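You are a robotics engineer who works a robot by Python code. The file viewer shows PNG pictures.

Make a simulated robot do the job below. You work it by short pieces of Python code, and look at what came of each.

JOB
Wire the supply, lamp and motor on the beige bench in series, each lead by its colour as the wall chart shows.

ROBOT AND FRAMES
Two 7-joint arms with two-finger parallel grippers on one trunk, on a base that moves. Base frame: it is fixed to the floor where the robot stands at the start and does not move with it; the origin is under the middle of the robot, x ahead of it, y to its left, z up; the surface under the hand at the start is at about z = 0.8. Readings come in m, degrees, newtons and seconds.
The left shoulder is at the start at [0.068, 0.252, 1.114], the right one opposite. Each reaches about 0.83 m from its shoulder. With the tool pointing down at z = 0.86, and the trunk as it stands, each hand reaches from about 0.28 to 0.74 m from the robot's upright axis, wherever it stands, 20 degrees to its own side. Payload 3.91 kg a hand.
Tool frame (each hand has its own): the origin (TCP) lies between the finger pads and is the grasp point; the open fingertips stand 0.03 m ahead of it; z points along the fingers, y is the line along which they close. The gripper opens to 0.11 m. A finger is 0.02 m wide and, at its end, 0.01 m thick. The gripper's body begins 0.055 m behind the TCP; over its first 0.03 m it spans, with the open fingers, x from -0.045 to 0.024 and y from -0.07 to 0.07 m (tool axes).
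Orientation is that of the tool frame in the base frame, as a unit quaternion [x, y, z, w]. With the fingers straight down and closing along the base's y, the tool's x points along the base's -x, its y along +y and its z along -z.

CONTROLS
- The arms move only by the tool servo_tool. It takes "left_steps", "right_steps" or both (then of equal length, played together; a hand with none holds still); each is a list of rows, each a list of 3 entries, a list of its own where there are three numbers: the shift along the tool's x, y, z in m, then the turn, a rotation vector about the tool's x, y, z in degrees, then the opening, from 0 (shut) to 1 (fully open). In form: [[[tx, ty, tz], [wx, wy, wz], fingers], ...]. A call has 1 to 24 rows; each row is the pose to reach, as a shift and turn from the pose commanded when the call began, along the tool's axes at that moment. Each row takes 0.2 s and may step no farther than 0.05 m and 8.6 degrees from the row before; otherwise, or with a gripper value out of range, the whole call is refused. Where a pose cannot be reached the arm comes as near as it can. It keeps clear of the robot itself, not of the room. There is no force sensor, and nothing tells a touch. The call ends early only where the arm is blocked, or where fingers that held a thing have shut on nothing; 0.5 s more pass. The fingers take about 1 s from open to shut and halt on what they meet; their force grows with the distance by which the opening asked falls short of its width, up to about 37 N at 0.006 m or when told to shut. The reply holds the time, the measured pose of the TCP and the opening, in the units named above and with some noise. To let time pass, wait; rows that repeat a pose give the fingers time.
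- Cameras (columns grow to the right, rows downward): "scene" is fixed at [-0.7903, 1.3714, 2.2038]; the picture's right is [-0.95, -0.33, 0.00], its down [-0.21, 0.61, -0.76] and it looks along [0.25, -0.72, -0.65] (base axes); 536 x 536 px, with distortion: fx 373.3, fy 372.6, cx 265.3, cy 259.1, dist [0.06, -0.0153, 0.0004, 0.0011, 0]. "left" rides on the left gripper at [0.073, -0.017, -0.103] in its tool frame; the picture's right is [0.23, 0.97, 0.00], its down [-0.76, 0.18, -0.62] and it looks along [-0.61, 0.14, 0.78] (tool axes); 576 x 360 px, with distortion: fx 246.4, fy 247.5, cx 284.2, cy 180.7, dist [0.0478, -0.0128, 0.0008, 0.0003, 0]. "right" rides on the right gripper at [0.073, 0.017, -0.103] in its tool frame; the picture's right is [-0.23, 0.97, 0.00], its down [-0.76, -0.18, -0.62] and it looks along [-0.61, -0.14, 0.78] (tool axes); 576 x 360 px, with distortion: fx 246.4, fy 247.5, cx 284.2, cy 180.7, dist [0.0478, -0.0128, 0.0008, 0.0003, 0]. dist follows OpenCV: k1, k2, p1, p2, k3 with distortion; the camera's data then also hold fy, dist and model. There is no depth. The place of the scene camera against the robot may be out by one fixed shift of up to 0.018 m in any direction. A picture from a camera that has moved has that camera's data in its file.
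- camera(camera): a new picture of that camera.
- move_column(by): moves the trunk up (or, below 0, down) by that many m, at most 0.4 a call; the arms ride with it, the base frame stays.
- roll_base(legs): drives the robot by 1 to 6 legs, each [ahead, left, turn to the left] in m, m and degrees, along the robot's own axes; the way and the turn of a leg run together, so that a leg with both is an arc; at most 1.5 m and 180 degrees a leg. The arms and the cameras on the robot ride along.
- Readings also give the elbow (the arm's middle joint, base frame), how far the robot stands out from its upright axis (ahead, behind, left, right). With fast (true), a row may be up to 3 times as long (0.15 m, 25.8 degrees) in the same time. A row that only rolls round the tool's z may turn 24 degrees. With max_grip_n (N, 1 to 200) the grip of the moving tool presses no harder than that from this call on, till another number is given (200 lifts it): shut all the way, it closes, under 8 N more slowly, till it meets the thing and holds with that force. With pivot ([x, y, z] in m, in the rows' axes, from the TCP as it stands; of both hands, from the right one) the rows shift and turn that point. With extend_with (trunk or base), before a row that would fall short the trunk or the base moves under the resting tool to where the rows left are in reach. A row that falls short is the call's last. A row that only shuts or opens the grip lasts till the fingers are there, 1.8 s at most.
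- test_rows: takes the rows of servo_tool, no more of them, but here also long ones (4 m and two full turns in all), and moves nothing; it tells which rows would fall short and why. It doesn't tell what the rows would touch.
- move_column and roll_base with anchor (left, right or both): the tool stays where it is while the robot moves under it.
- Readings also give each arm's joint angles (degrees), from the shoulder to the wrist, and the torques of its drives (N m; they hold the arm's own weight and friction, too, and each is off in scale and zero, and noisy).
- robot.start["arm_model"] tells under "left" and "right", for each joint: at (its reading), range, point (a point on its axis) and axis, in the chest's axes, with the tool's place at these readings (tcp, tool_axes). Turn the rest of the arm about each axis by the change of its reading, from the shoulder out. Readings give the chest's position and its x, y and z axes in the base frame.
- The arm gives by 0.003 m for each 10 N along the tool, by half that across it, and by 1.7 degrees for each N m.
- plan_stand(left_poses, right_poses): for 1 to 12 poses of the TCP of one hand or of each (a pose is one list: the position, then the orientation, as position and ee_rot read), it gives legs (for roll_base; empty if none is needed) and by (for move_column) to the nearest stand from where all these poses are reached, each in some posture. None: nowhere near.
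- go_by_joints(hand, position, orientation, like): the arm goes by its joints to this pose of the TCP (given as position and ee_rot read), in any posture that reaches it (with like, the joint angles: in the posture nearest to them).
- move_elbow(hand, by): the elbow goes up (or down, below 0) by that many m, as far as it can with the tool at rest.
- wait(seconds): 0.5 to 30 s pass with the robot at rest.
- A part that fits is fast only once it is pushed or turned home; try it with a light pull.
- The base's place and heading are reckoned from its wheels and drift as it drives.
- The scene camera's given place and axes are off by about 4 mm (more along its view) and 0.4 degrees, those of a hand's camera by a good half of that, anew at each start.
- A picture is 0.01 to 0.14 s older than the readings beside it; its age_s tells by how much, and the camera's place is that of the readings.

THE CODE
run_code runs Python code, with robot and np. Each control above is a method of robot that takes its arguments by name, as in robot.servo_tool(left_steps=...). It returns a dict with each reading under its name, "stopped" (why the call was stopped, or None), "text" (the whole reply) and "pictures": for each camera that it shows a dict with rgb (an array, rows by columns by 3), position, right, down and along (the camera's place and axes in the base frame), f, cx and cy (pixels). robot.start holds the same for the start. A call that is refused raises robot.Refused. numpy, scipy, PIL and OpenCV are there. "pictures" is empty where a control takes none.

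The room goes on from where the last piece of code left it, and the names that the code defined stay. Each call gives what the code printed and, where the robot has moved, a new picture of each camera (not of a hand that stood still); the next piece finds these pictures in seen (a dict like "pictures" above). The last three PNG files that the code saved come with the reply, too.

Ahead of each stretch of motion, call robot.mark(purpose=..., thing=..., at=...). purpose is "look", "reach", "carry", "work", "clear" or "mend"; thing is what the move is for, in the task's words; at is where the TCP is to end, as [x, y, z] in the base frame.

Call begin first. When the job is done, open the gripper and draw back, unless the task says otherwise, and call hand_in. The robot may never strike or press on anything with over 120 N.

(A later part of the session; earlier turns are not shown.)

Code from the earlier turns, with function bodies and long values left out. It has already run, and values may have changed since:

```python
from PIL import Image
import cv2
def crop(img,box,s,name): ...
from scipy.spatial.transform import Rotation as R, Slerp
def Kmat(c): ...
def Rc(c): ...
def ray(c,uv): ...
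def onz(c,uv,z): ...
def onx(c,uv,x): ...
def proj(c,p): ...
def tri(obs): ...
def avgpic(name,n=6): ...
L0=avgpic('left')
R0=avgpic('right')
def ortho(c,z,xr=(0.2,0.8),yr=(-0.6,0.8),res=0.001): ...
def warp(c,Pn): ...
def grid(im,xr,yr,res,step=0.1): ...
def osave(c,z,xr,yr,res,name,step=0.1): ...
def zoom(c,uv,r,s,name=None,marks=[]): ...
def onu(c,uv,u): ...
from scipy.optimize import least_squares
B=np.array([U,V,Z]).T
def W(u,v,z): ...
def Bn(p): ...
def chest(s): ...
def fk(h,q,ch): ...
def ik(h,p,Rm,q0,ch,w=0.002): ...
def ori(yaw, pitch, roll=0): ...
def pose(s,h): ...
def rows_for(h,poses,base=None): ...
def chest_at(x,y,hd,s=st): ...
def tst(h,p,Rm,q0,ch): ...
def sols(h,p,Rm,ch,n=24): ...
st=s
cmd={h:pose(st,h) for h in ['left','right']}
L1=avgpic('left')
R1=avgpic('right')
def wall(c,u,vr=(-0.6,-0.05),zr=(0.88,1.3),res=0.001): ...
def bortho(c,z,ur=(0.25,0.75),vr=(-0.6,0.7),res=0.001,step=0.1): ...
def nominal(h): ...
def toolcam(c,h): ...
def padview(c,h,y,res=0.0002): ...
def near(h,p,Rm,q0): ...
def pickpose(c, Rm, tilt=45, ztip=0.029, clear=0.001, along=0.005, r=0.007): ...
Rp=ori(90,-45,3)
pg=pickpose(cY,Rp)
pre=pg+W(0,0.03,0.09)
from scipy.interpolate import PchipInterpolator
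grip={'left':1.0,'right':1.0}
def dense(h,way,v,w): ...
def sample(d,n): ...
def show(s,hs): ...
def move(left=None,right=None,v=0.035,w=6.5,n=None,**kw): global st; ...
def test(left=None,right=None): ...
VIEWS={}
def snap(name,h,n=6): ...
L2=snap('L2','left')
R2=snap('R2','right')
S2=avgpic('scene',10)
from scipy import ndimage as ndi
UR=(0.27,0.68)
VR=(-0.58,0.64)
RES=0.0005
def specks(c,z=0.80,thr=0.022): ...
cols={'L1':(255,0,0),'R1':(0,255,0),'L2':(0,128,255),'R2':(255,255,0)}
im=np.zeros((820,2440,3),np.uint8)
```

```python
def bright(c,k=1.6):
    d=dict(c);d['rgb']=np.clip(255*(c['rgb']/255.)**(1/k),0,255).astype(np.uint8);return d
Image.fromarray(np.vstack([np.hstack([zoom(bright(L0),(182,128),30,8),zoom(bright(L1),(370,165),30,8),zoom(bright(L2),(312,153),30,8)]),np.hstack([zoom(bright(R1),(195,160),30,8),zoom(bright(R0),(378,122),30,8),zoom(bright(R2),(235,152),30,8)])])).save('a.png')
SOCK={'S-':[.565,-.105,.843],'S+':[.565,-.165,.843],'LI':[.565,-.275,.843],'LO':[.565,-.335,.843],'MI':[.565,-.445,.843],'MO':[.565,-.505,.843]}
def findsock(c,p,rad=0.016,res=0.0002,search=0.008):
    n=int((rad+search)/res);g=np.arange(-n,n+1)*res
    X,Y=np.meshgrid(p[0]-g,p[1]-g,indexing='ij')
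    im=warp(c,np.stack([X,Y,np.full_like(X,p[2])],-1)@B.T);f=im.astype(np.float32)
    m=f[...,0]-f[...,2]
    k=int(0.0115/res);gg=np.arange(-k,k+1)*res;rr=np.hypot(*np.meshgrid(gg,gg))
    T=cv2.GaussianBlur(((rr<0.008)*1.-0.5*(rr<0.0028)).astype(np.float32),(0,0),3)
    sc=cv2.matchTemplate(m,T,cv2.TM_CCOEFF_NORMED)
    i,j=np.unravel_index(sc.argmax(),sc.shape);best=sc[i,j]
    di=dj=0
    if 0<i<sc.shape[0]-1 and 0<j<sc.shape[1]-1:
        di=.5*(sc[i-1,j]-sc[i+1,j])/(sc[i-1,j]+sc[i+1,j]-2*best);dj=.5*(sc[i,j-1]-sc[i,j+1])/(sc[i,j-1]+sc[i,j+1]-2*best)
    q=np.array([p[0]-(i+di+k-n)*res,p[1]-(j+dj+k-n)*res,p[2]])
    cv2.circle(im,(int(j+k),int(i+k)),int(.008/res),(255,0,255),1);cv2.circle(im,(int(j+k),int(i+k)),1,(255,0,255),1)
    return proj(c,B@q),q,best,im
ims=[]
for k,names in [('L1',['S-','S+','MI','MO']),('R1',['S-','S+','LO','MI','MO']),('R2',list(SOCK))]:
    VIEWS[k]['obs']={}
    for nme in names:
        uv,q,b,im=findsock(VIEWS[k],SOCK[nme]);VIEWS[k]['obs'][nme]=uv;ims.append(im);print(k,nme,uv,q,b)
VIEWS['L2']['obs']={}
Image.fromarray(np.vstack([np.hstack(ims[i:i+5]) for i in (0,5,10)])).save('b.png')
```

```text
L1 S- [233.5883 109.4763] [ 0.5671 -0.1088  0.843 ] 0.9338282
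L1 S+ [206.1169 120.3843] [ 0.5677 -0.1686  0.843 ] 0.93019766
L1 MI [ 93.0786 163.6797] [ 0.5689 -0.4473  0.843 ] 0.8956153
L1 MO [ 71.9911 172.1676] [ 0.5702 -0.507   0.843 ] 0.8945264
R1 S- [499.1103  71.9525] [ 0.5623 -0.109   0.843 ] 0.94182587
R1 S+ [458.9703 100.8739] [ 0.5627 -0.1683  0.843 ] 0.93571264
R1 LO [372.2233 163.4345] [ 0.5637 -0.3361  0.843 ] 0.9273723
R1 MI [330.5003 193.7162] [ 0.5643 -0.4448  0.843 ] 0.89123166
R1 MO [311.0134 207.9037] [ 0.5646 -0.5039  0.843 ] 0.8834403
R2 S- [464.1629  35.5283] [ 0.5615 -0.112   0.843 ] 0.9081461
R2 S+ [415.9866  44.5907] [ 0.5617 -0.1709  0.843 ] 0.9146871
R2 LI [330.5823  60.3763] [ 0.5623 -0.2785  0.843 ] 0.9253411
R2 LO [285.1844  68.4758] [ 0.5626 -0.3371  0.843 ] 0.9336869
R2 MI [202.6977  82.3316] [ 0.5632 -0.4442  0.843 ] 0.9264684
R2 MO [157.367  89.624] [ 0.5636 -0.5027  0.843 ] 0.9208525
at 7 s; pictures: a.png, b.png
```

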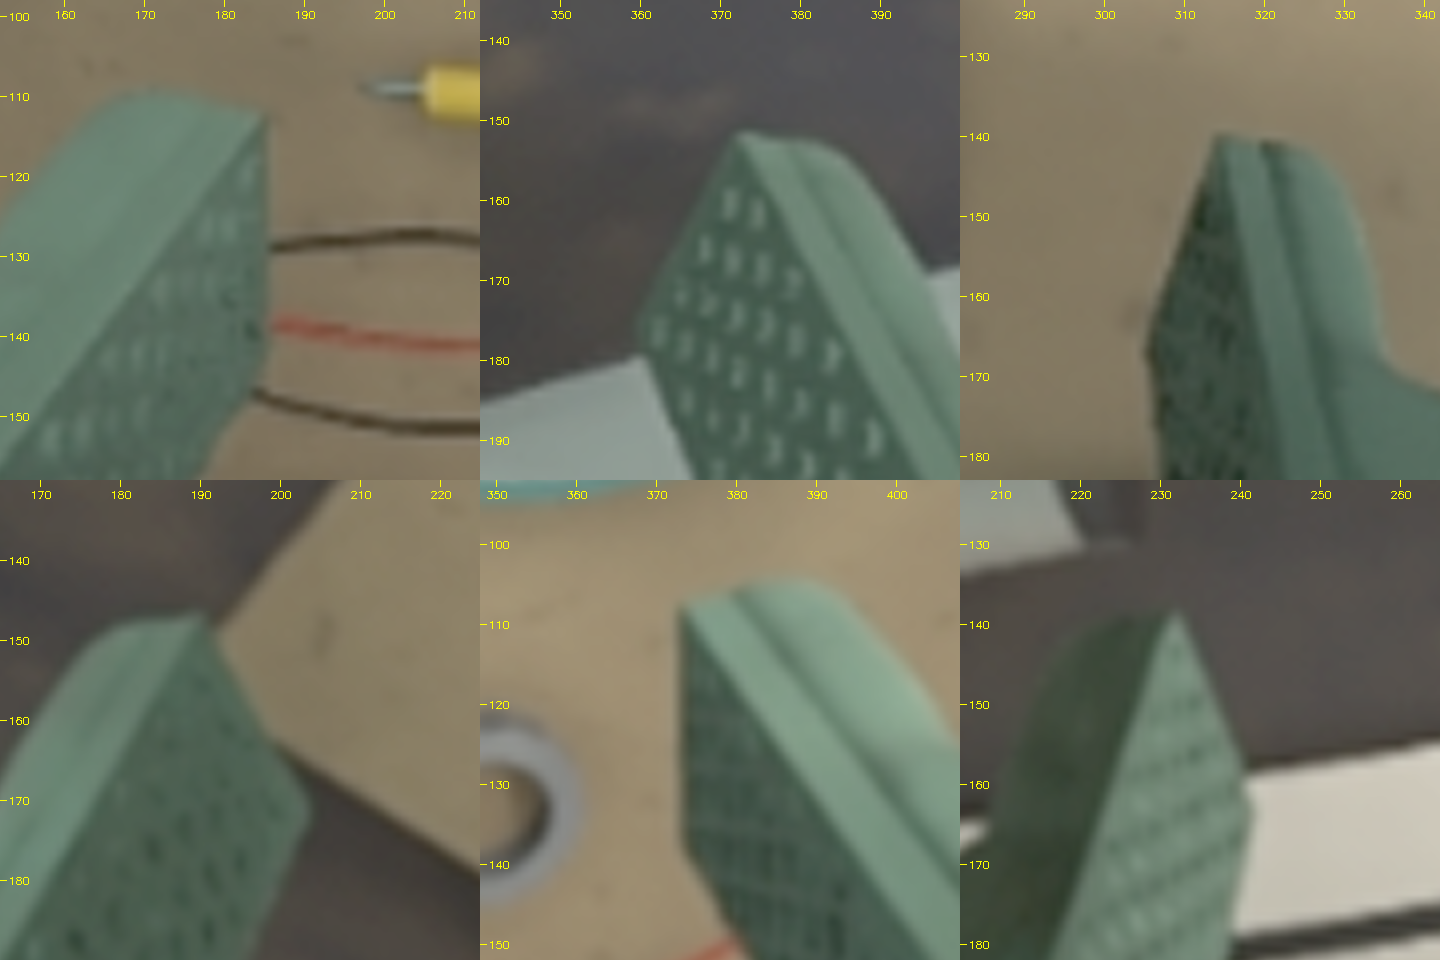

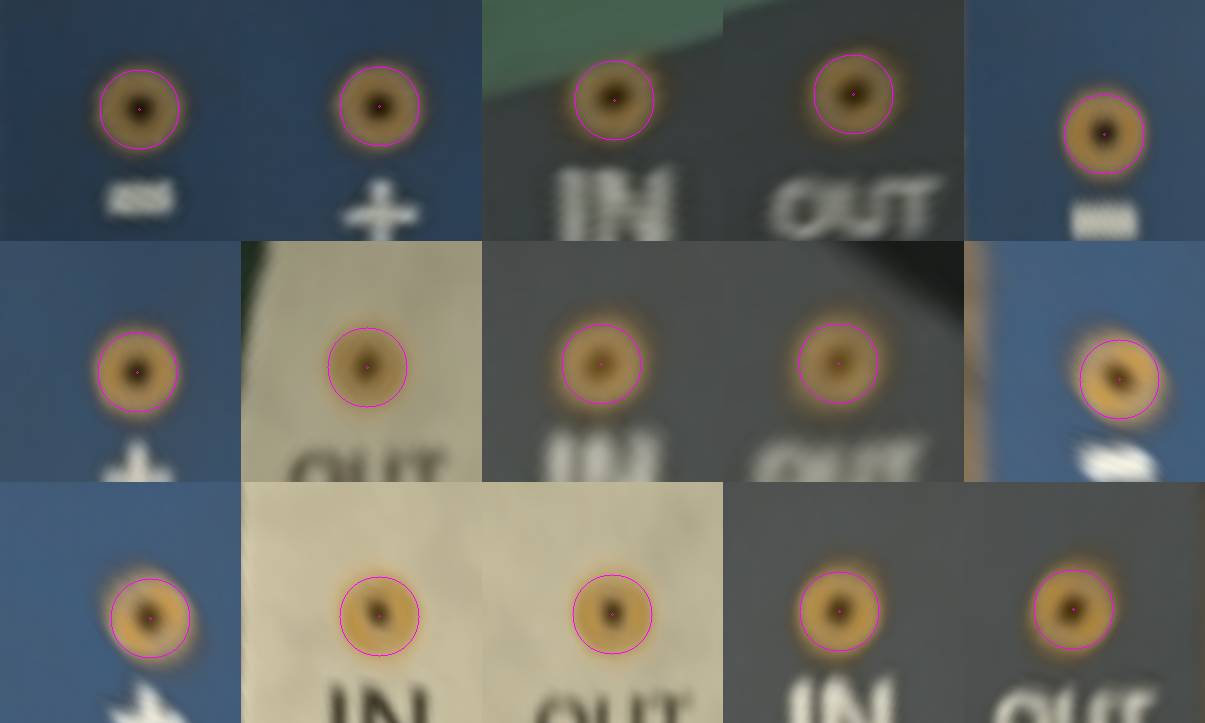

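```python
from scipy.sparse import lil_matrix
from scipy.spatial import cKDTree
TIPS={'left':[(1,-.0551,185.2,112.0),(-1,-.0551,185.7,143.3),(1,.0551,372.3,151.2),(-1,.0551,359.0,175.8),(1,.0176,313.9,139.6),(-1,.0176,305.0,166.0),(1,-.0176,252.8,126.8)],
'right':[(1,-.0551,190.4,146.6),(-1,-.0551,204.2,171.0),(1,.0551,372.8,107.3),(-1,.0551,372.9,138.2),(1,-.0275,232.0,138.2),(-1,-.0275,242.1,163.5)]}
Mn=R.from_matrix(np.array([[0.2278,0.9737,0],[-0.7615,0.1779,-0.6233],[-0.6068,0.1421,0.782]])).as_matrix()
Fy=np.diag([1,-1,1.]);Fx=np.diag([-1,1,1.])
M0={'left':(nominal('left'),Mn),'right':(nominal('right'),Fx@Mn@Fy)}
for k,c in VIEWS.items():
    c.setdefault('raw',(np.array(c['position']),R.from_matrix(Rc(c)).as_matrix()))
    h=c['h'];Rt=c['raw'][1].T@M0[h][1];pt=c['raw'][0]-Rt@M0[h][0]
    print(k,[(Bn(p-c['cmd'][0])*1000).round(1) for p in (pt,c['read'][0],c['fk'][0])],[np.degrees(R.from_matrix(c['cmd'][1].T@Rm).as_rotvec()).round(2) for Rm in (Rt,c['read'][1],c['fk'][1])])
def prior(c):
    c.setdefault('raw',(np.array(c['position']),R.from_matrix(Rc(c)).as_matrix()))
    h=c['h'];Rt=c['raw'][1].T@M0[h][1];pt=c['raw'][0]-Rt@M0[h][0]
    return (pt+c['read'][0]+c['fk'][0])/3,R.from_matrix([Rt,c['read'][1],c['fk'][1]]).mean().as_matrix()
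D0=np.array([0.0478,-0.0128,0.0008,0.0003,0])
def pj(q,it):
    x=q[:,0]/q[:,2];y=q[:,1]/q[:,2];r2=x*x+y*y;k1,k2,p1,p2,_=D0;k1=k1+it[3]
    f=1+k1*r2+k2*r2*r2
    return np.c_[(x*f+2*p1*x*y+p2*(r2+2*x*x))*246.4*(1+it[0])+284.2+it[1],(y*f+p1*(r2+2*y*y)+2*p2*x*y)*247.5*(1+it[0])+180.7+it[2]]
SP=[];ZB=0.80
def match(c,first=False,rng_=0.009,tol=0.0013):
    sp,_=specks(c,ZB)
    if len(sp)<2: c['spo']=[];return
    px=np.atleast_2d(proj(c,np.c_[sp[:,:2],np.full(len(sp),ZB)]@B.T));q=sp[:,:2].copy();idx=np.full(len(sp),-1)
    if not first:
        A=np.array(SP);tr=cKDTree(A);best=(-1,0)
        for du in np.arange(-rng_,rng_,0.0005):
            for dv in np.arange(-rng_,rng_,0.0005):
                sc=np.exp(-(tr.query(q+[du,dv])[0]/0.0015)**2).sum()
                if sc>best[0]: best=(sc,np.array([du,dv]))
        q+=best[1]
        for t in (0.003,0.002,tol):
            d,i=tr.query(q);m=d<t
            if m.sum()>=8:
                X=np.c_[q-q[m].mean(0),np.ones(len(q))];co=np.linalg.solve(X[m].T@X[m]+np.diag([.005,.005,0]),X[m].T@(A[i[m]]-q[m]));q+=X@co
        d,i=tr.query(q);idx=np.where(d<tol,i,-1);print('match',best,(idx>=0).sum(),len(q))
    for j in range(len(q)):
        if idx[j]<0: idx[j]=len(SP);SP.append(q[j])
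    c['spo']=list(zip(idx,px))
for k in ['L1','R1','L2','R2']: match(VIEWS[k],k=='L1')
CAL={h:np.zeros(10) for h in ['left','right']};ZT=0.029
def mount(h,x=None):
    x=CAL[h] if x is None else x
    return M0[h][0]+x[:3],M0[h][1]@R.from_rotvec(x[3:6]).as_matrix().T,x[6:]
def setcam(c,tp=None):
    if tp is None:
        p,Rm=prior(c);d=c.get('d',np.zeros(6));tp=(p+d[:3],R.from_rotvec(d[3:]).as_matrix()@Rm)
    c['tool']=tp;mp,mR,it=mount(c['h'])
    c['position']=tp[0]+tp[1]@mp;c['right'],c['down'],c['along']=mR@tp[1].T
    c['f']=246.4*(1+it[0]);c['fy']=247.5*(1+it[0]);c['cx']=284.2+it[1];c['cy']=180.7+it[2];c['dist']=D0+[it[3],0,0,0,0]
def BA(verbose=True):
    global ZB,ZT
    vs=[c for c in VIEWS.values() if c.get('spo') or c.get('obs')]
    cnt={}
    for c in vs:
        for i,_ in c.get('spo',[]): cnt[i]=cnt.get(i,0)+1
    use=[i for i in cnt if cnt[i]>1];ui={i:k for k,i in enumerate(use)};sn=list(SOCK)
    nv=len(vs);o1=22;o2=o1+6*nv;o3=o2+18
    x0=np.r_[CAL['left'],CAL['right'],ZB,ZT,np.concatenate([c.get('d',np.zeros(6)) for c in vs]),np.ravel([SOCK[k] for k in sn]),np.ravel([SP[i] for i in use])]
    pr=[prior(c) for c in vs]
    dat=[]
    for c in vs:
        a=[(ui[i],px) for i,px in c.get('spo',[]) if i in ui];ob=c.get('obs',{})
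        dat.append((np.array([i for i,_ in a],int),np.array([sn.index(k) for k in ob],int),np.array([p for _,p in a]+list(ob.values())).reshape(-1,2),np.r_[np.full(len(a),.35),np.full(len(ob),.15)]))
    sg=np.array([.002,.002,.003,.004,.004,.004,.003,.7,.7,.003])
    def f(x):
        r=[x[:10]/sg,x[10:20]/sg,[(x[21]-.03)/.003]];mt={'left':mount('left',x[:10]),'right':mount('right',x[10:20])}
        for h in mt:
            T=np.array(TIPS[h]);Pp=np.c_[T[:,0]*.0097,T[:,1],np.full(len(T),x[21])]
            r.append(((pj((Pp-mt[h][0])@mt[h][1].T,mt[h][2])-T[:,2:])/.4).ravel())
        S=x[o2:o3].reshape(-1,3);Sp=np.c_[x[o3:].reshape(-1,2),np.full(len(use),x[20])]
        r.append((S[:,2]-S[:,2].mean())/.0002)
        for k,c in enumerate(vs):
            d=x[o1+6*k:o1+6*k+6];r.append(d/np.array([.0007]*3+[.0015]*3))
            p=pr[k][0]+d[:3];Rm=R.from_rotvec(d[3:]).as_matrix()@pr[k][1];mp,mR,it=mt[c['h']]
            Pw=np.r_[Sp[dat[k][0]],S[dat[k][1]]]@B.T
            r.append(((pj(((Pw-p)@Rm-mp)@mR.T,it)-dat[k][2])/dat[k][3][:,None]).ravel())
        return np.concatenate(r)
    x=x0.copy()
    for it in range(6):
        r=f(x)
        if it in (0,2): J=np.array([(f(x+np.eye(1,len(x),i)[0]*1e-6)-r)/1e-6 for i in range(len(x))]).T
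        w=1/np.sqrt(1+(r/2.5)**2);H=(J*w[:,None]).T@(J*w[:,None])
        x-=np.linalg.solve(H,J.T@(w*w*r))
    r=f(x);sd=np.sqrt(np.diag(np.linalg.inv(H)))
    CAL['left'],CAL['right'],ZB,ZT=x[:10],x[10:20],x[20],x[21]
    for k,c in enumerate(vs): c['d']=x[o1+6*k:o1+6*k+6]
    for c in VIEWS.values(): setcam(c)
    for k,nm in enumerate(sn): SOCK[nm]=x[o2+3*k:o2+3*k+3]
    for i in use: SP[i]=x[o3+2*ui[i]:o3+2*ui[i]+2]
    print('rms',np.sqrt((r**2).mean()),'ZB',ZB,'ZT',ZT,'sd',sd[20:22])
    if verbose:
        print(CAL,sd[:20]);print(SOCK)
        for k,c in VIEWS.items():
            if 'd' in c: print(k,(c['d'][:3]*1000).round(1),np.degrees(c['d'][3:]).round(2),{n:(proj(c,B@SOCK[n])-uv).round(1).tolist() for n,uv in c.get('obs',{}).items()})
BA()
```

```text
L1 [array([ 1.2, -0.3, -0.9]), array([0., 0., 0.]), array([1. , 2. , 0.5])] [array([-0.1 , -0.01, -0.01]), array([0., 0., 0.]), array([-0.06, -0.12, -0.04])]
R1 [array([1.1, 0.4, 0.9]), array([0., 0., 0.]), array([0.2, 1.4, 0.3])] [array([ 0.04, -0.  , -0.02]), array([0., 0., 0.]), array([0.06, 0.  , 0.05])]
L2 [array([ 2.4,  0.5, -1.2]), array([ 2.2,  0.5, -0.8]), array([ 2. ,  2.4, -0.9])] [array([ 0.09,  0.13, -0.02]), array([ 0.15,  0.19, -0.06]), array([0.23, 0.11, 0.05])]
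R2 [array([-0.2,  0.8,  0.6]), array([-0.3,  0.8,  1. ]), array([0.2, 1.4, 0.8])] [array([ 0.17, -0.12,  0.07]), array([ 0.24, -0.03,  0.1 ]), array([ 0.24, -0.03,  0.08])]
match (np.float64(20.57947767194154), array([ 0.003 , -0.0035])) 39 63
match (np.float64(13.449778881985075), array([-0.001, -0.009])) 15 31
match (np.float64(5.897633733391816), array([ 0.0015, -0.005 ])) 8 21
rms 0.37128971816513945 ZB 0.7987923265140695 ZT 0.02884984505080188 sd [0.0009 0.0012]
{'left': array([ 0.0023,  0.0012,  0.0034, -0.0034,  0.0004,  0.0014, -0.0013,
       -0.2376,  0.0231, -0.0008]), 'right': array([ 0.0006,  0.0028, -0.0013,  0.0015, -0.    ,  0.0002, -0.0003,
       -0.1519,  0.1294, -0.0007])} [0.0004 0.0004 0.0013 0.0019 0.0022 0.0017 0.0023 0.5482 0.5325 0.0017
 0.0004 0.0004 0.0013 0.002  0.0026 0.0016 0.0024 0.4696 0.5276 0.0015]
{'S-': array([ 0.5662, -0.1047,  0.8392]), 'S+': array([ 0.5666, -0.1647,  0.8392]), 'LI': array([ 0.5671, -0.2746,  0.8392]), 'LO': array([ 0.5675, -0.3344,  0.8392]), 'MI': array([ 0.5677, -0.444 ,  0.8393]), 'MO': array([ 0.5686, -0.504 ,  0.8391])}
L1 [-0.1  0.1  0.1] [-0.02  0.    0.03] {'S-': [-0.0, -0.0], 'S+': [-0.0, -0.0], 'MI': [0.1, 0.1], 'MO': [-0.1, -0.0]}
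R1 [0.2 0.  0. ] [ 0.02 -0.01 -0.01] {'S-': [0.0, 0.0], 'S+': [0.0, 0.0], 'LO': [-0.0, 0.0], 'MI': [-0.0, -0.1], 'MO': [0.1, 0.0]}
L2 [-0.1 -0.1  0. ] [ 0.   -0.   -0.02] {}
R2 [ 0.  -0.1 -0.2] [ 0.01  0.01 -0.02] {'S-': [-0.0, -0.0], 'S+': [-0.0, 0.0], 'LI': [0.0, -0.0], 'LO': [0.0, 0.0], 'MI': [-0.0, -0.0], 'MO': [0.0, 0.0]}
at 7 s; pictures: none, as the robot has not moved
```

```python
PL=dict(r=0.006,L=0.030,pin=0.018,rp=0.002)
def unit(v): v=np.array(v,float);return v/np.linalg.norm(v)
def silh(c,ctr,a,PL=PL):
    # points on the outline, with outward 3D directions and labels
    e=np.array(c['position'])-ctr;n=unit(e-(e@a)*a);b=np.cross(a,n);L=PL['L'];r=PL['r'];out=[]
    for sg,lab in ((1,'a'),(-1,'b')):
        for t in np.linspace(-.42,.42,9)*L: out.append((ctr+a*t+sg*b*r,sg*b,'side'+lab,t))
        for t in L/2+np.linspace(.3,.72,4)*PL['pin']: out.append((ctr+a*t+sg*b*PL['rp'],sg*b,'pin'+lab,t))
    for sg,lab in ((1,'front'),(-1,'rear')):
        side=-1 if sg*(e@a)-L/2>0 else 1
        for ph in np.radians([-58,-45,-33,33,45,58] if sg>0 else [-60,-50,50,60]):
            out.append((ctr+sg*a*L/2+r*(side*n*np.cos(ph)+b*np.sin(ph)),sg*a,lab+('a' if ph>0 else 'b'),sg*L/2))
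    return out
def edges(c,ctr,a,skip=(),w=2.0,tmin=-1,PL=PL):
    f=np.sqrt(c['rgb'].astype(np.float32)+4);res=[]
    for k,(p,d,lab,t) in enumerate(silh(c,ctr,a,PL)):
        if any(lab.startswith(s) for s in skip) or t<tmin: continue
        u=proj(c,p);nn=unit(proj(c,p+d*1e-3)-u);ts=np.arange(-w-.5,w+.51,.1)
        pts=(u+ts[:,None]*nn)
        v=np.stack([ndi.map_coordinates(f[int(u[1])-12:int(u[1])+13,int(u[0])-12:int(u[0])+13,ch_],[pts[:,1]-int(u[1])+12,pts[:,0]-int(u[0])+12],order=3) for ch_ in range(3)],1)
        g=np.linalg.norm(v[10:]-v[:-10],axis=1);i=g.argmax()
        if 0<i<len(g)-1 and g[i]>.35: res.append((k,u+ts[i+5]*nn,nn))
    return res
def fitplug(views,par,x0,sig,tips=[],w=(2.5,1.5,1.2),dims=False):
    x0=np.array(x0,float);x=x0.copy()
    def pl(x): return dict(PL,r=x[-3],L=x[-2],pin=x[-1]) if dims else PL
    for ww in w:
        E=[edges(c,*par(x),w=ww,PL=pl(x),**kw) for c,kw in views]
        def f(x):
            ctr,a=par(x);r=list((x-x0)/sig);P_=pl(x)
            for (c,kw),e in zip(views,E):
                if not e: continue
                S=silh(c,ctr,a,P_);uv=np.atleast_2d(proj(c,[S[k][0] for k,_,_ in e]))
                r+=[(q-u)@nn/.3 for q,(k,u,nn) in zip(uv,e)]
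            for c,uv in tips: r+=list((proj(c,ctr+a*(P_['L']/2+P_['pin']))-uv)/.4)
            return np.array(r)
        o=least_squares(f,x,loss='soft_l1',x_scale=np.array(sig));x=o.x
    print('fit',x,'sd',np.sqrt(np.diag(np.linalg.inv(o.jac.T@o.jac))),'rms',np.sqrt((o.fun**2).mean()).round(2),[len(e) for e in E])
    return x
def over(c,ctr,a,r=50,s=7,k=1.4):
    tip=ctr+a*(PL['L']/2+PL['pin']);uv=proj(c,ctr+a*.008)
    im=zoom(bright(c,k),uv,r,s);o=np.round(uv)-r
    for q in proj(c,[p for p,*_ in silh(c,ctr,a)]+[tip]): cv2.circle(im,tuple(np.round((q-o)*s).astype(int).tolist()),2,(255,0,255),-1)
    return im
def sv(name,*ims):
    H=max(i.shape[0] for i in ims);Image.fromarray(np.hstack([np.pad(i,((0,H-i.shape[0]),(0,0),(0,0))) for i in ims])).save(name)
def lying(x): return W(x[0],x[1],ZB+PL['r']),W(np.cos(x[2]),np.sin(x[2]),0)
def guess(c,front,rear):
    f_,r_=Bn(onz(c,front,ZB+.006)),Bn(onz(c,rear,ZB+.006));m=(f_+r_)/2;return [m[0],m[1],np.arctan2(f_[1]-r_[1],f_[0]-r_[0])]
g=guess(L2,(273.3,131),(268.8,159.3));print(g)
x=fitplug([(L2,{})],lying,g+[.006,.03,.018],[.005,.005,.2,.001,.003,.003],tips=[(L2,(275.9,113.7))],dims=True)
sv('a.png',over(L2,*lying(x),40,9),over(L1,*lying(x),20,18))
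```

```text
[np.float64(0.542028417589203), np.float64(0.215094426123863), np.float64(-1.559585563774212)]
fit [ 0.5425  0.2152 -1.56    0.0063  0.0275  0.0186] sd [0.0001 0.0001 0.0054 0.0001 0.0003 0.0004] rms 0.64 [34]
at 7 s; pictures: a.png
```

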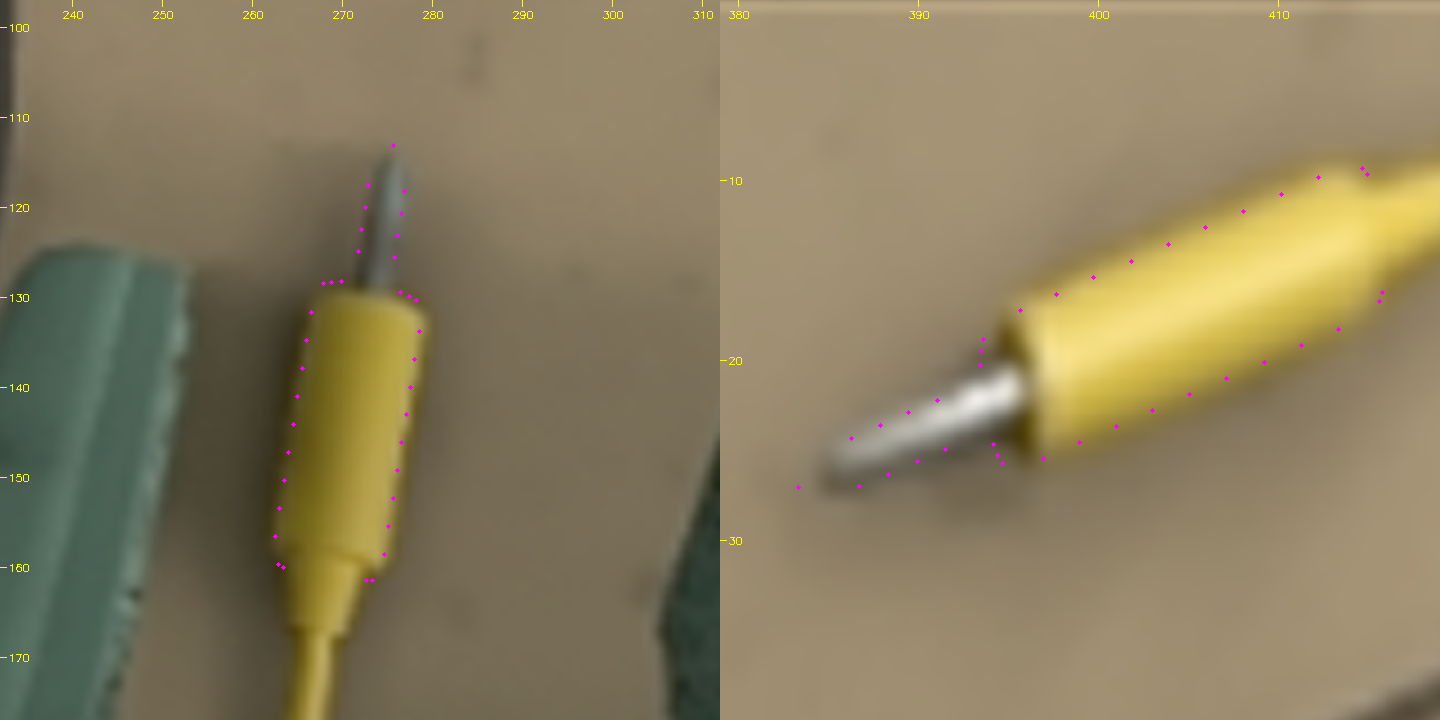

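```python
PL['L']=0.028
def sync(c): cmd[c['h']]=c['tool']
sync(L2);sync(R2)
cY,aY=lying(x)
Rp=ori(np.degrees(x[2])+180,-45,0)
pg=pickpose(cY,Rp,ztip=ZT,r=.006)
robot.mark(purpose='reach',thing='yellow lead',at=pg.tolist())
move(left=[(pg+[0,0,.008],Rp,.22)],v=.03)
def look(name,h,socks=(),ba=True,sp=True):
    c=snap(name,h);setcam(c);c['obs']={}
    if sp: match(c,rng_=0.004)
    ims=[]
    for n_ in socks:
        uv,q,b,im=findsock(c,SOCK[n_],search=.004);ims.append(im);print(n_,((q-SOCK[n_])*1000).round(1),round(float(b),2))
        if b>.85 and np.linalg.norm(q-SOCK[n_])<.006: c['obs'][n_]=uv
    c['sockims']=ims
    if ba: BA(False);print('d',(c.get('d',np.zeros(6))*1000).round(1),'vs cmd',(Bn(c['tool'][0]-cmd[h][0])*1000).round(1))
    return c
L3=look('L3','left')
def free(x): return W(*x[:3]),W(np.cos(x[3])*np.cos(x[4]),np.sin(x[3])*np.cos(x[4]),np.sin(x[4]))
x3=fitplug([(L2,{}),(L3,{})],free,[x[0],x[1],ZB+.006,x[2],0],[.003,.003,.003,.1,.03])
sv('a.png',over(L3,*free(x3),60,7))
```

```text
left at [0.5416 0.2335 0.8377] err mm [-0.7 -0.1  2.4] deg [-0.22 -0.03  0.04] open 0.0232 q [96.6, 111.4, -104.8, 88.1, 153.7, -61.8, 67.8] tq [0.54, 7.24, 7.44, -1.41, 0.62, -0.24, 0.04] elb [0.28 0.37 1.14]
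t 8.2 stopped None chest [0.0442, -0.141, 1.1229]
match (np.float64(9.77100131535708), array([0.    , 0.0005])) 10 24
rms 0.3661653845929798 ZB 0.798864598039492 ZT 0.028653953583456696 sd [0.0008 0.0012]
d [-0.1  0.3  0.1  0.1  0.1  0.1] vs cmd [-0.5  0.1  1.5]
fit [ 0.5426  0.2152  0.8048 -1.6095 -0.0111] sd [0.0001 0.0002 0.0007 0.0057 0.0308] rms 1.6 [34, 32]
at 8 s; pictures: scene, left, a.png
```

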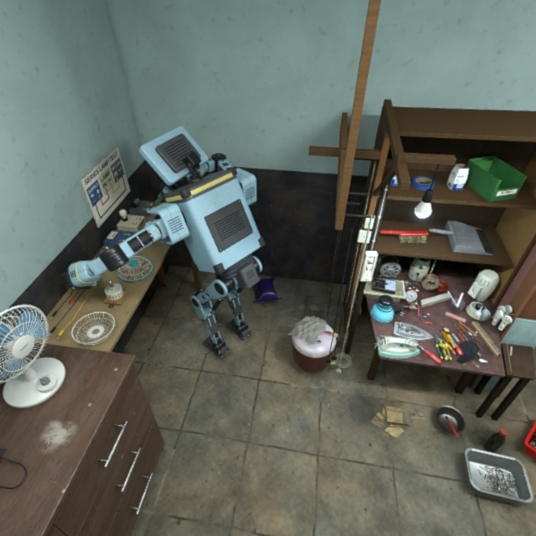

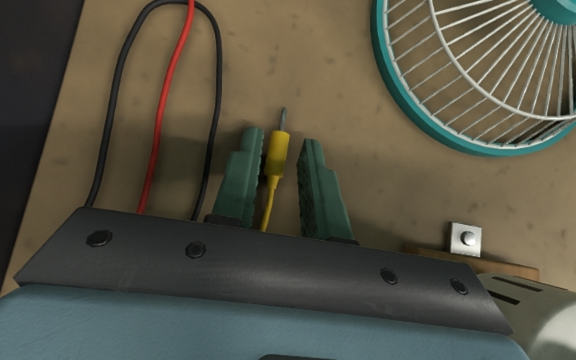

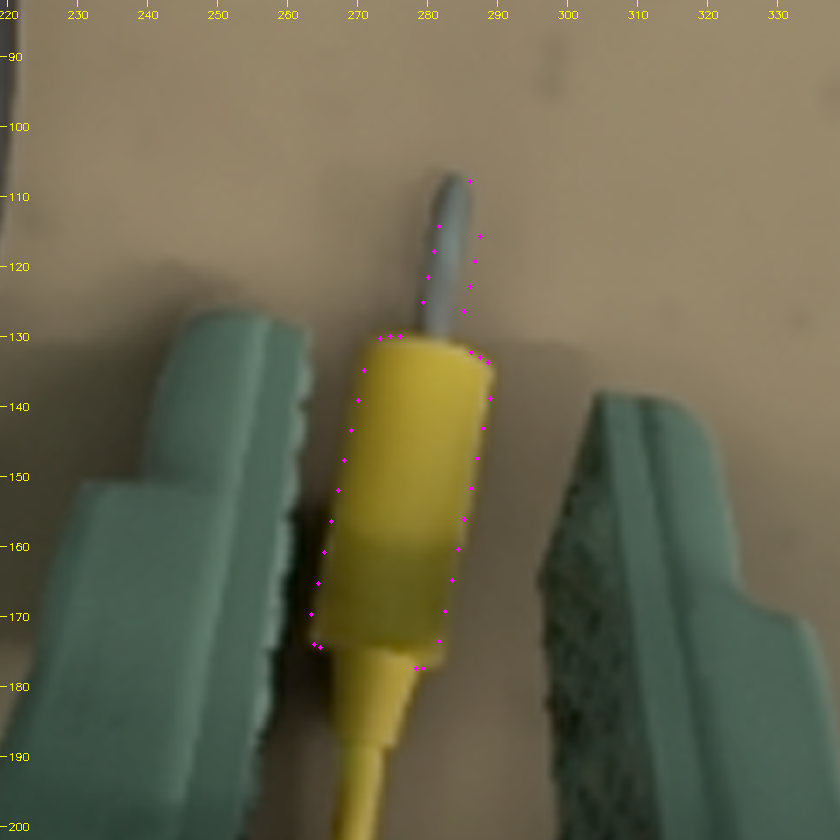

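```python
x3=fitplug([(L3,{})],lying,[x[0],x[1],x[2],.006,.028,.018],[.003,.003,.1,.001,.002,.002],tips=[(L3,(284.3,106.6))],dims=True)
x4=fitplug([(L2,{}),(L3,{})],free,[x[0],x[1],ZB+.006,x[2],0],[.003,.003,.003,.1,.03],tips=[(L3,(284.3,106.6)),(L2,(275.9,113.7))],w=(1.2,1.2))
sv('a.png',over(L3,*lying(x3),50,7),over(L3,*free(x4),50,7))
```

```text
fit [ 0.5426  0.2153 -1.6158  0.0059  0.0281  0.0187] sd [0.0001 0.0001 0.0048 0.0001 0.0001 0.0003] rms 1.3 [31]
fit [ 0.5427  0.2154  0.8055 -1.568   0.0157] sd [0.0001 0.0002 0.0006 0.004  0.0172] rms 1.18 [34, 32]
at 8 s; pictures: a.png
```

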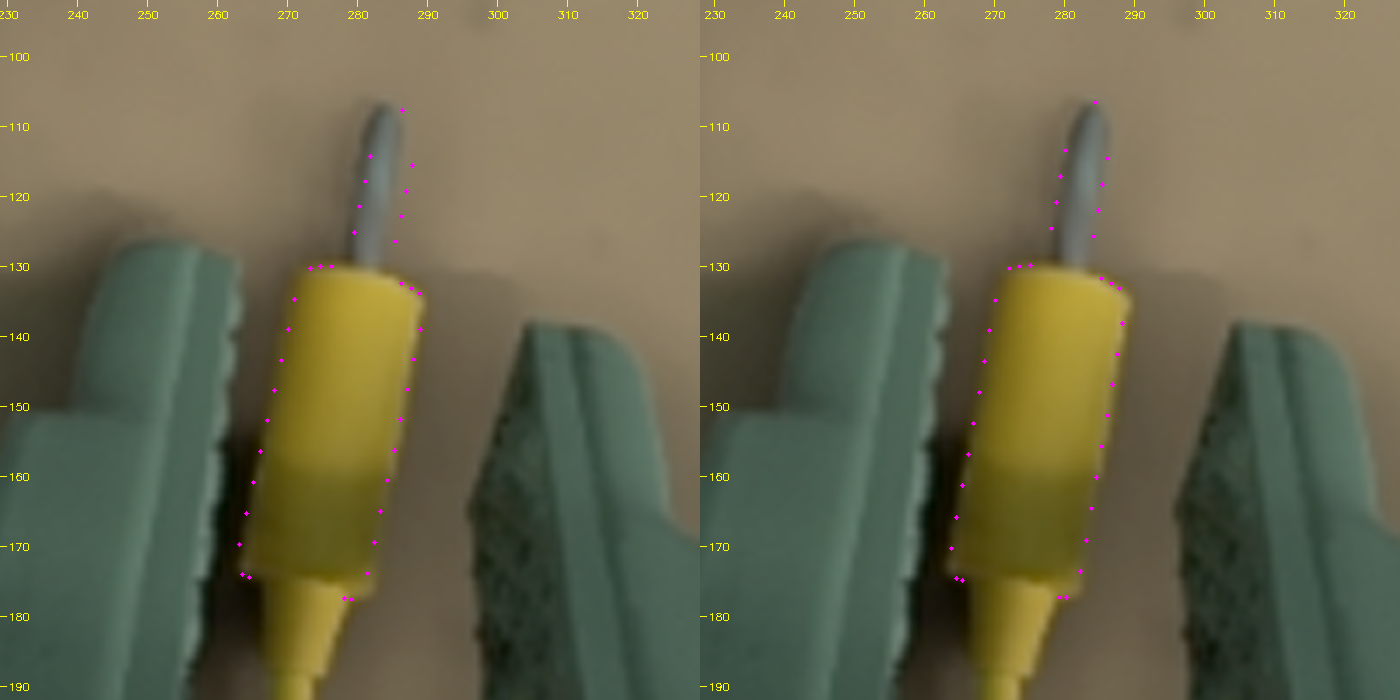

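```python
PL['pin']=0.0185
sync(L3)
cY,aY=lying([.5427,.2153,-1.565])
Rp=ori(np.degrees(-1.565)+180,-45,0)
pg=pickpose(cY,Rp,ztip=ZT,r=.006,clear=.0007)
move(left=[(pg,Rp,.22)],n=2)
move(left=[(pg,Rp,0)],n=1)
L4=look('L4','left')
print(Bn(L4['tool'][0]),Bn(pg))
sv('a.png',over(L4,cY,aY,50,8))
```

```text
left at [0.5435 0.2335 0.8281] err mm [0.9 0.1 1.2] deg [ 0.03 -0.13 -0.05] open 0.0234 q [99.3, 110.6, -107.6, 86.9, 153.2, -61.8, 67.3] tq [0.44, 5.63, 6.16, -1.73, 0.24, -0.04, 0.03] elb [0.29 0.37 1.14]
t 9.0 stopped None chest [0.0442, -0.1419, 1.1226]
left at [0.5431 0.2341 0.8281] err mm [0.5 0.6 1.2] deg [ 0.13 -0.02 -0.1 ] open 0.0112 q [99.4, 110.6, -107.7, 86.8, 153.4, -61.9, 67.2] tq [0.29, 4.95, 7.25, -1.15, 0.19, 0.51, 0.12] elb [0.29 0.37 1.14]
t 9.5 stopped None chest [0.0442, -0.1419, 1.1226]
match (np.float64(18.913189120605438), array([ 0.    , -0.0005])) 20 21
rms 0.35743086016184145 ZB 0.7988171235526473 ZT 0.028641033239421878 sd [0.0008 0.0012]
d [-0.1 -0.1  0.1 -0.2  0.3  0.2] vs cmd [0.1 1.1 1.5]
[0.5427 0.2346 0.8283] [0.5426 0.2335 0.8269]
at 10 s; pictures: scene, left, a.png
```

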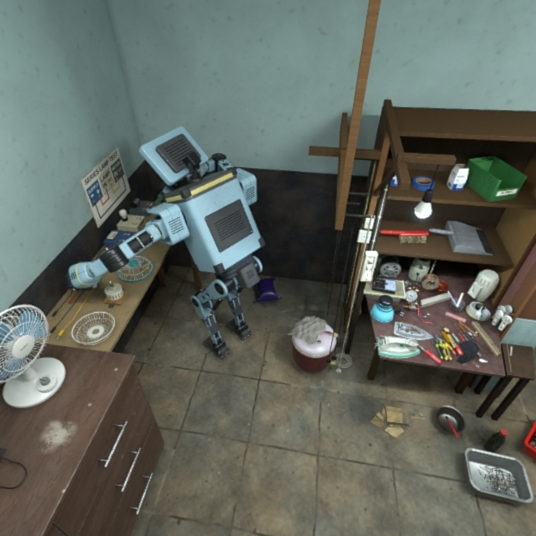

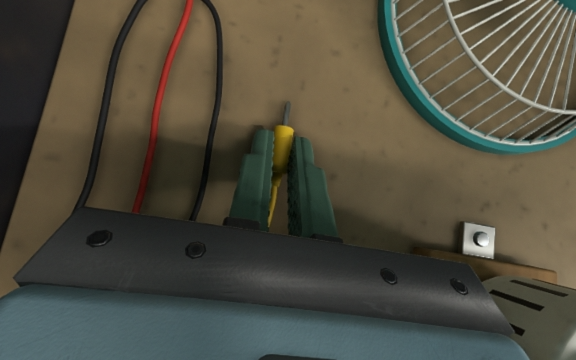

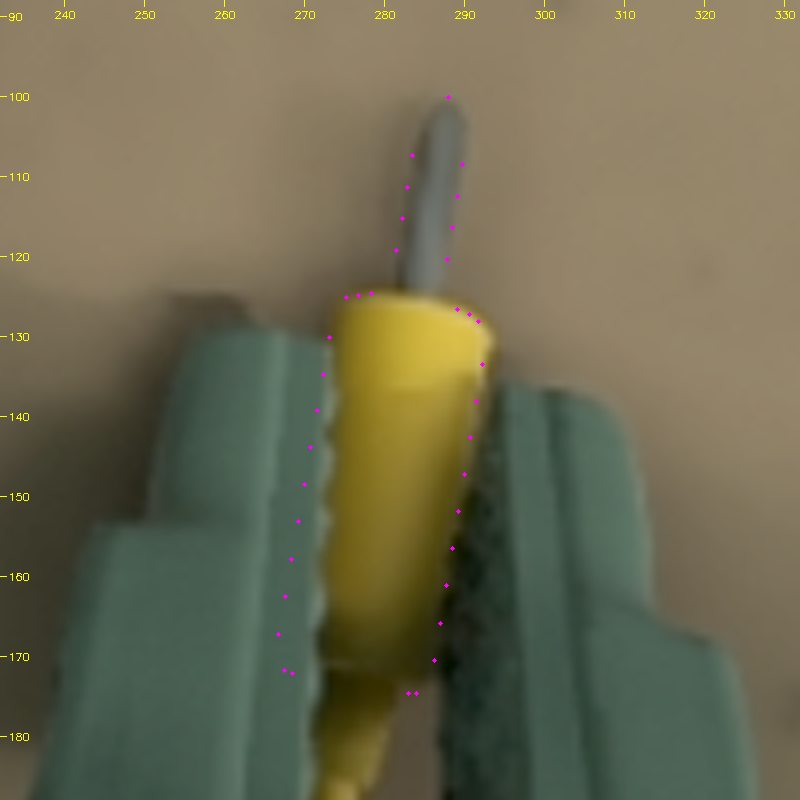

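```python
def intool(c,ctr,a): p,Rm=c['tool'];return Rm.T@(ctr-p),Rm.T@a
HELD={'left':intool(L4,cY,aY)};print(HELD)
def mid(Ra,Rb,t): return Slerp([0,1],R.from_matrix([Ra,Rb]))(t).as_matrix()
Rh=ori(-55,45)
way=[(W(.54,.215,.95),mid(Rp,Rh,.05),0),(W(.52,.12,1.15),mid(Rp,Rh,.35),0),(W(.485,-.05,1.21),mid(Rp,Rh,.68),0),(W(.46,-.24,1.21),Rh,0)]
def simq(h,way):
    q=st[h+'_joint angles']
    for p,Rm,g in way:
        q,e=near(h,p,Rm,q);pts=fk(h,q,chest(st))[2];print(q.round(0),round(e,4),'elb',Bn(pts[3]).round(2),'wr',Bn(pts[5]).round(2),'z',Bn(Rm[:,2]).round(2))
simq('left',way)
test(left=way+[(W(.5,-.27,.95),ori(-25,45),0),(W(.55,-.325,.885),ori(-20,45),0)])
```

```text
{'left': (array([-0.003 ,  0.0001,  0.0303]), array([0.7067, 0.0023, 0.7075]))}
[ 96. 120. -85.  98. 145. -70.  79.] 0.0 elb [0.24 0.37 1.17] wr [0.54 0.35 1.09] z [ 0.01 -0.69 -0.73]
[ 97. 116. -43. 110. 134. -86.  79.] 0.0 elb [0.26 0.37 1.18] wr [0.5  0.23 1.31] z [ 0.09 -0.57 -0.82]
[ 55. 124.   5. 123. 134. -63.  57.] 0.0 elb [0.28 0.31 1.3 ] wr [0.43 0.05 1.36] z [ 0.27 -0.52 -0.81]
[ 25. 147.  33. 123. 120. -36.  41.] 0.0 elb [0.31 0.16 1.4 ] wr [ 0.38 -0.13  1.34] z [ 0.41 -0.58 -0.71]
every row is in reach
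at 10 s; pictures: scene
```

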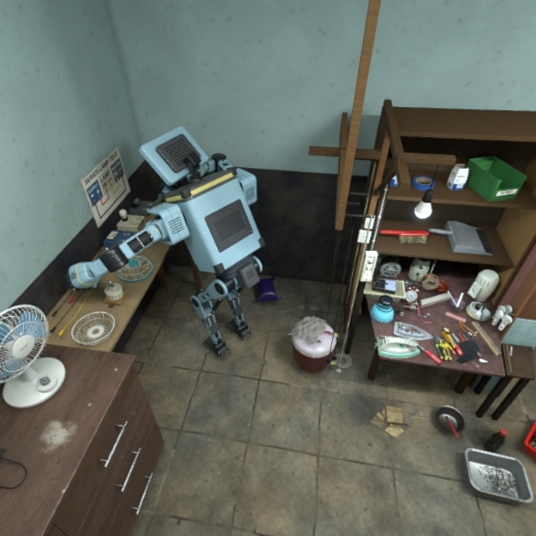

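```python
sm=sample(dense('left',way,.035,6.5),22)
r=robot.test_rows(left_steps=rows_for('left',sm+[(W(.5,-.27,.95),ori(-25,45),0),(W(.55,-.325,.885),ori(-20,45),0)]))['text'];print(r)
if 'every row' in r:
    robot.mark(purpose='carry',thing='yellow lead',at=way[-1][0].tolist())
    move(left=way,v=.04,w=6.5,n=24)
```

```text
every row is in reach
left at [ 0.4606 -0.2401  1.2073] err mm [ 0.6 -0.1 -2.7] deg [-0.19  0.09 -0.06] open 0.0112 q [125.1, 44.2, -49.9, 123.6, 80.0, -100.4, 53.6] tq [13.74, -0.07, 7.24, -2.76, -0.6, 0.48, 0.11] elb [0.51 0.09 1.16]
t 14.9 stopped None chest [0.0447, -0.1412, 1.1251]
at 15 s; pictures: scene, left
```

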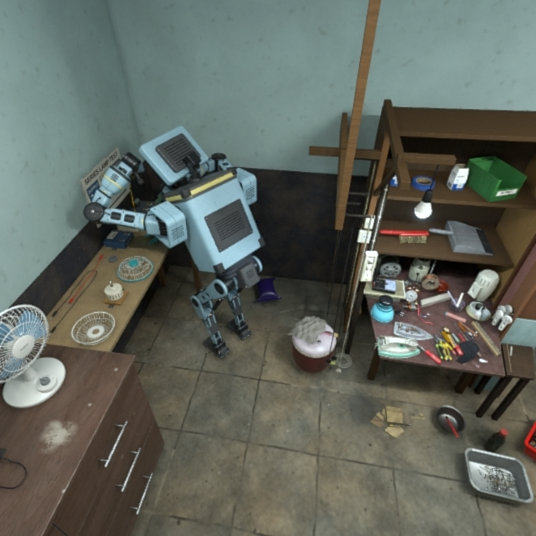

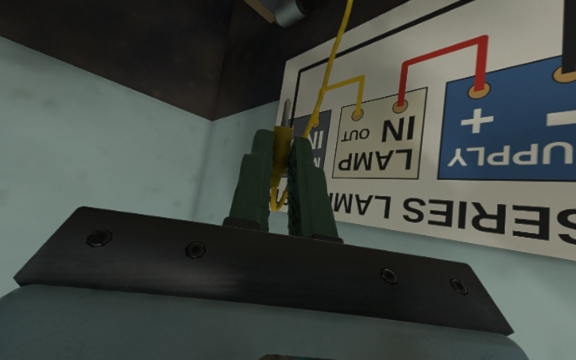

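```python
import time
fr=[robot.camera(camera='right')['pictures']['right'] for i in range(6)]
sv('a.png',cv2.resize(bright(fr[-1],1.3)['rgb'][::-1,::-1],None,fx=2,fy=2,interpolation=cv2.INTER_CUBIC))
sv('b.png',*[f['rgb'][60:260,290:450] for f in fr])
```

```text
at 18 s; pictures: a.png, b.png
```

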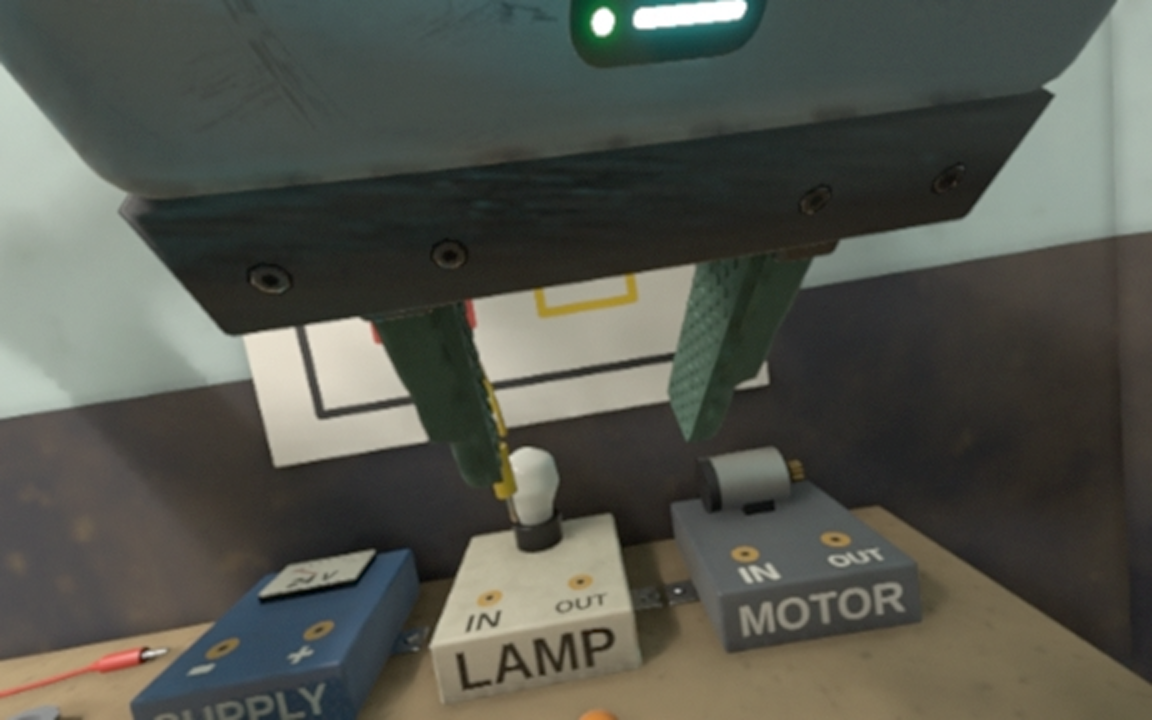

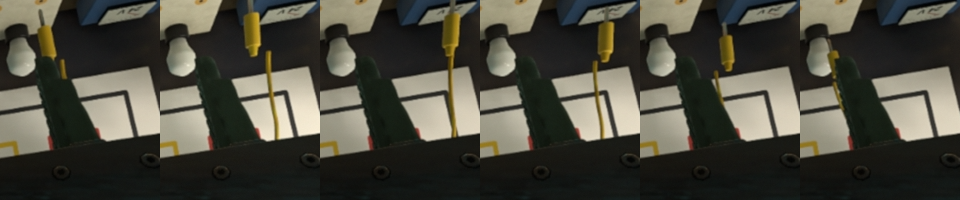

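```python
fr=[robot.camera(camera='right')['pictures']['right'] for i in range(24)]
Image.fromarray(np.vstack([np.hstack([f['rgb'][50:210,290:450] for f in fr[i:i+8]]) for i in (0,8,16)])).save('b.png')
```

```text
at 24 s; pictures: b.png
```

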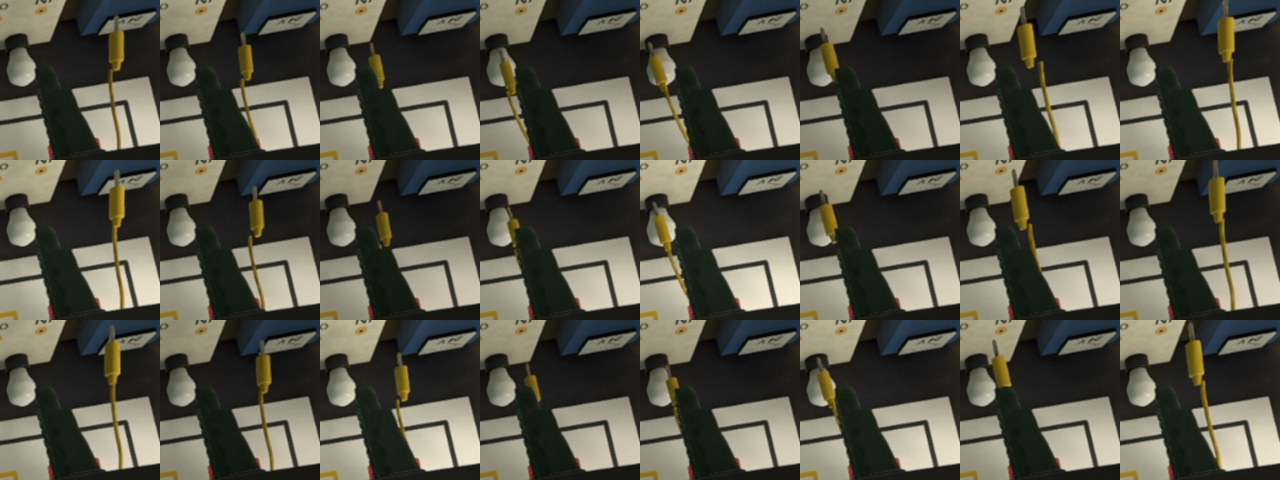

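```python
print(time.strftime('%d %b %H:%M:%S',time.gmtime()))
st=robot.wait(seconds=30)
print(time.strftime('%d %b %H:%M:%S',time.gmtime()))
fr=[robot.camera(camera='right')['pictures']['right'] for i in range(16)]
Image.fromarray(np.vstack([np.hstack([f['rgb'][50:210,290:450] for f in fr[i:i+8]]) for i in (0,8)])).save('b.png')
```

```text
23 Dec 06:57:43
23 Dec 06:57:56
at 56 s; pictures: scene, b.png
```

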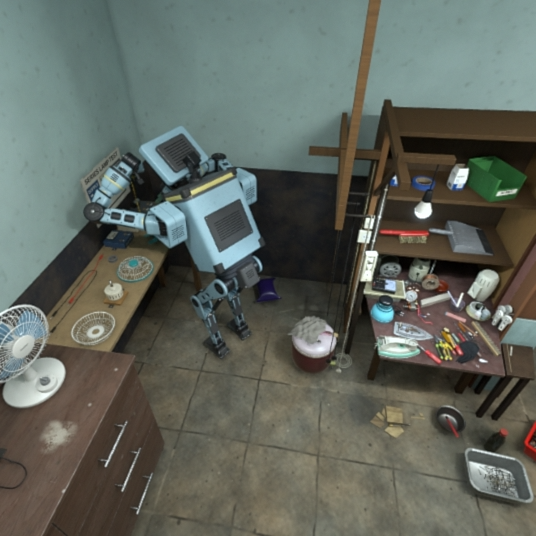

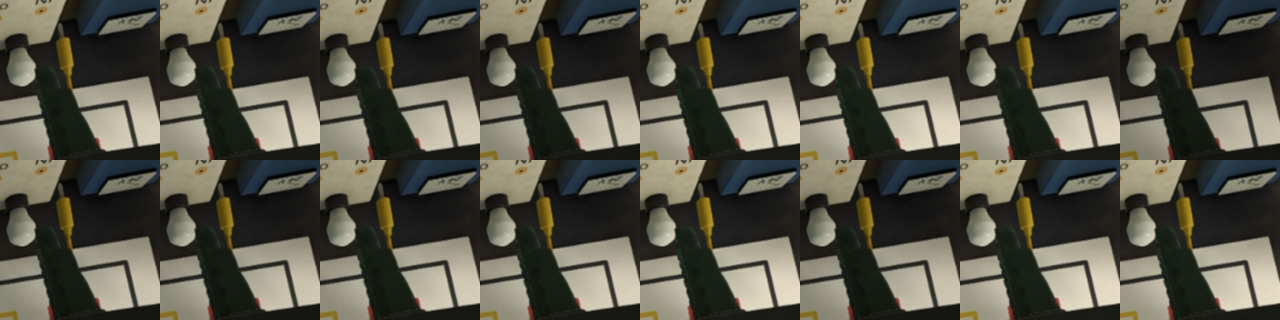

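```python
R3=look('R3','right',list(SOCK))
sv('a.png',zoom(bright(R3),(355,102),40,10))
L5=look('L5','left',sp=False,ba=False)
def world(c,hd): p,Rm=c['tool'];return p+Rm@hd[0],Rm@hd[1]
sv('b.png',over(L5,*world(L5,HELD['left']),50,7))
```

```text
match (np.float64(6.853662042859418), array([-0.0025,  0.0015])) 8 17
S- [2.2 0.4 0. ] 0.9
S+ [2.3 0.2 0. ] 0.91
LI [ 2.6 -0.4  0. ] 0.9
LO [ 2.8 -0.7  0. ] 0.91
MI [ 3.  -1.5  0. ] 0.91
MO [ 3. -2.  0.] 0.9
rms 0.35737225577318116 ZB 0.7990961111395762 ZT 0.028356423171037457 sd [0.0007 0.0011]
d [-0.4  0.4 -0.8  0.8  0.8  0.1] vs cmd [-0.2 -0.7  0.2]
at 56 s; pictures: a.png, b.png
```

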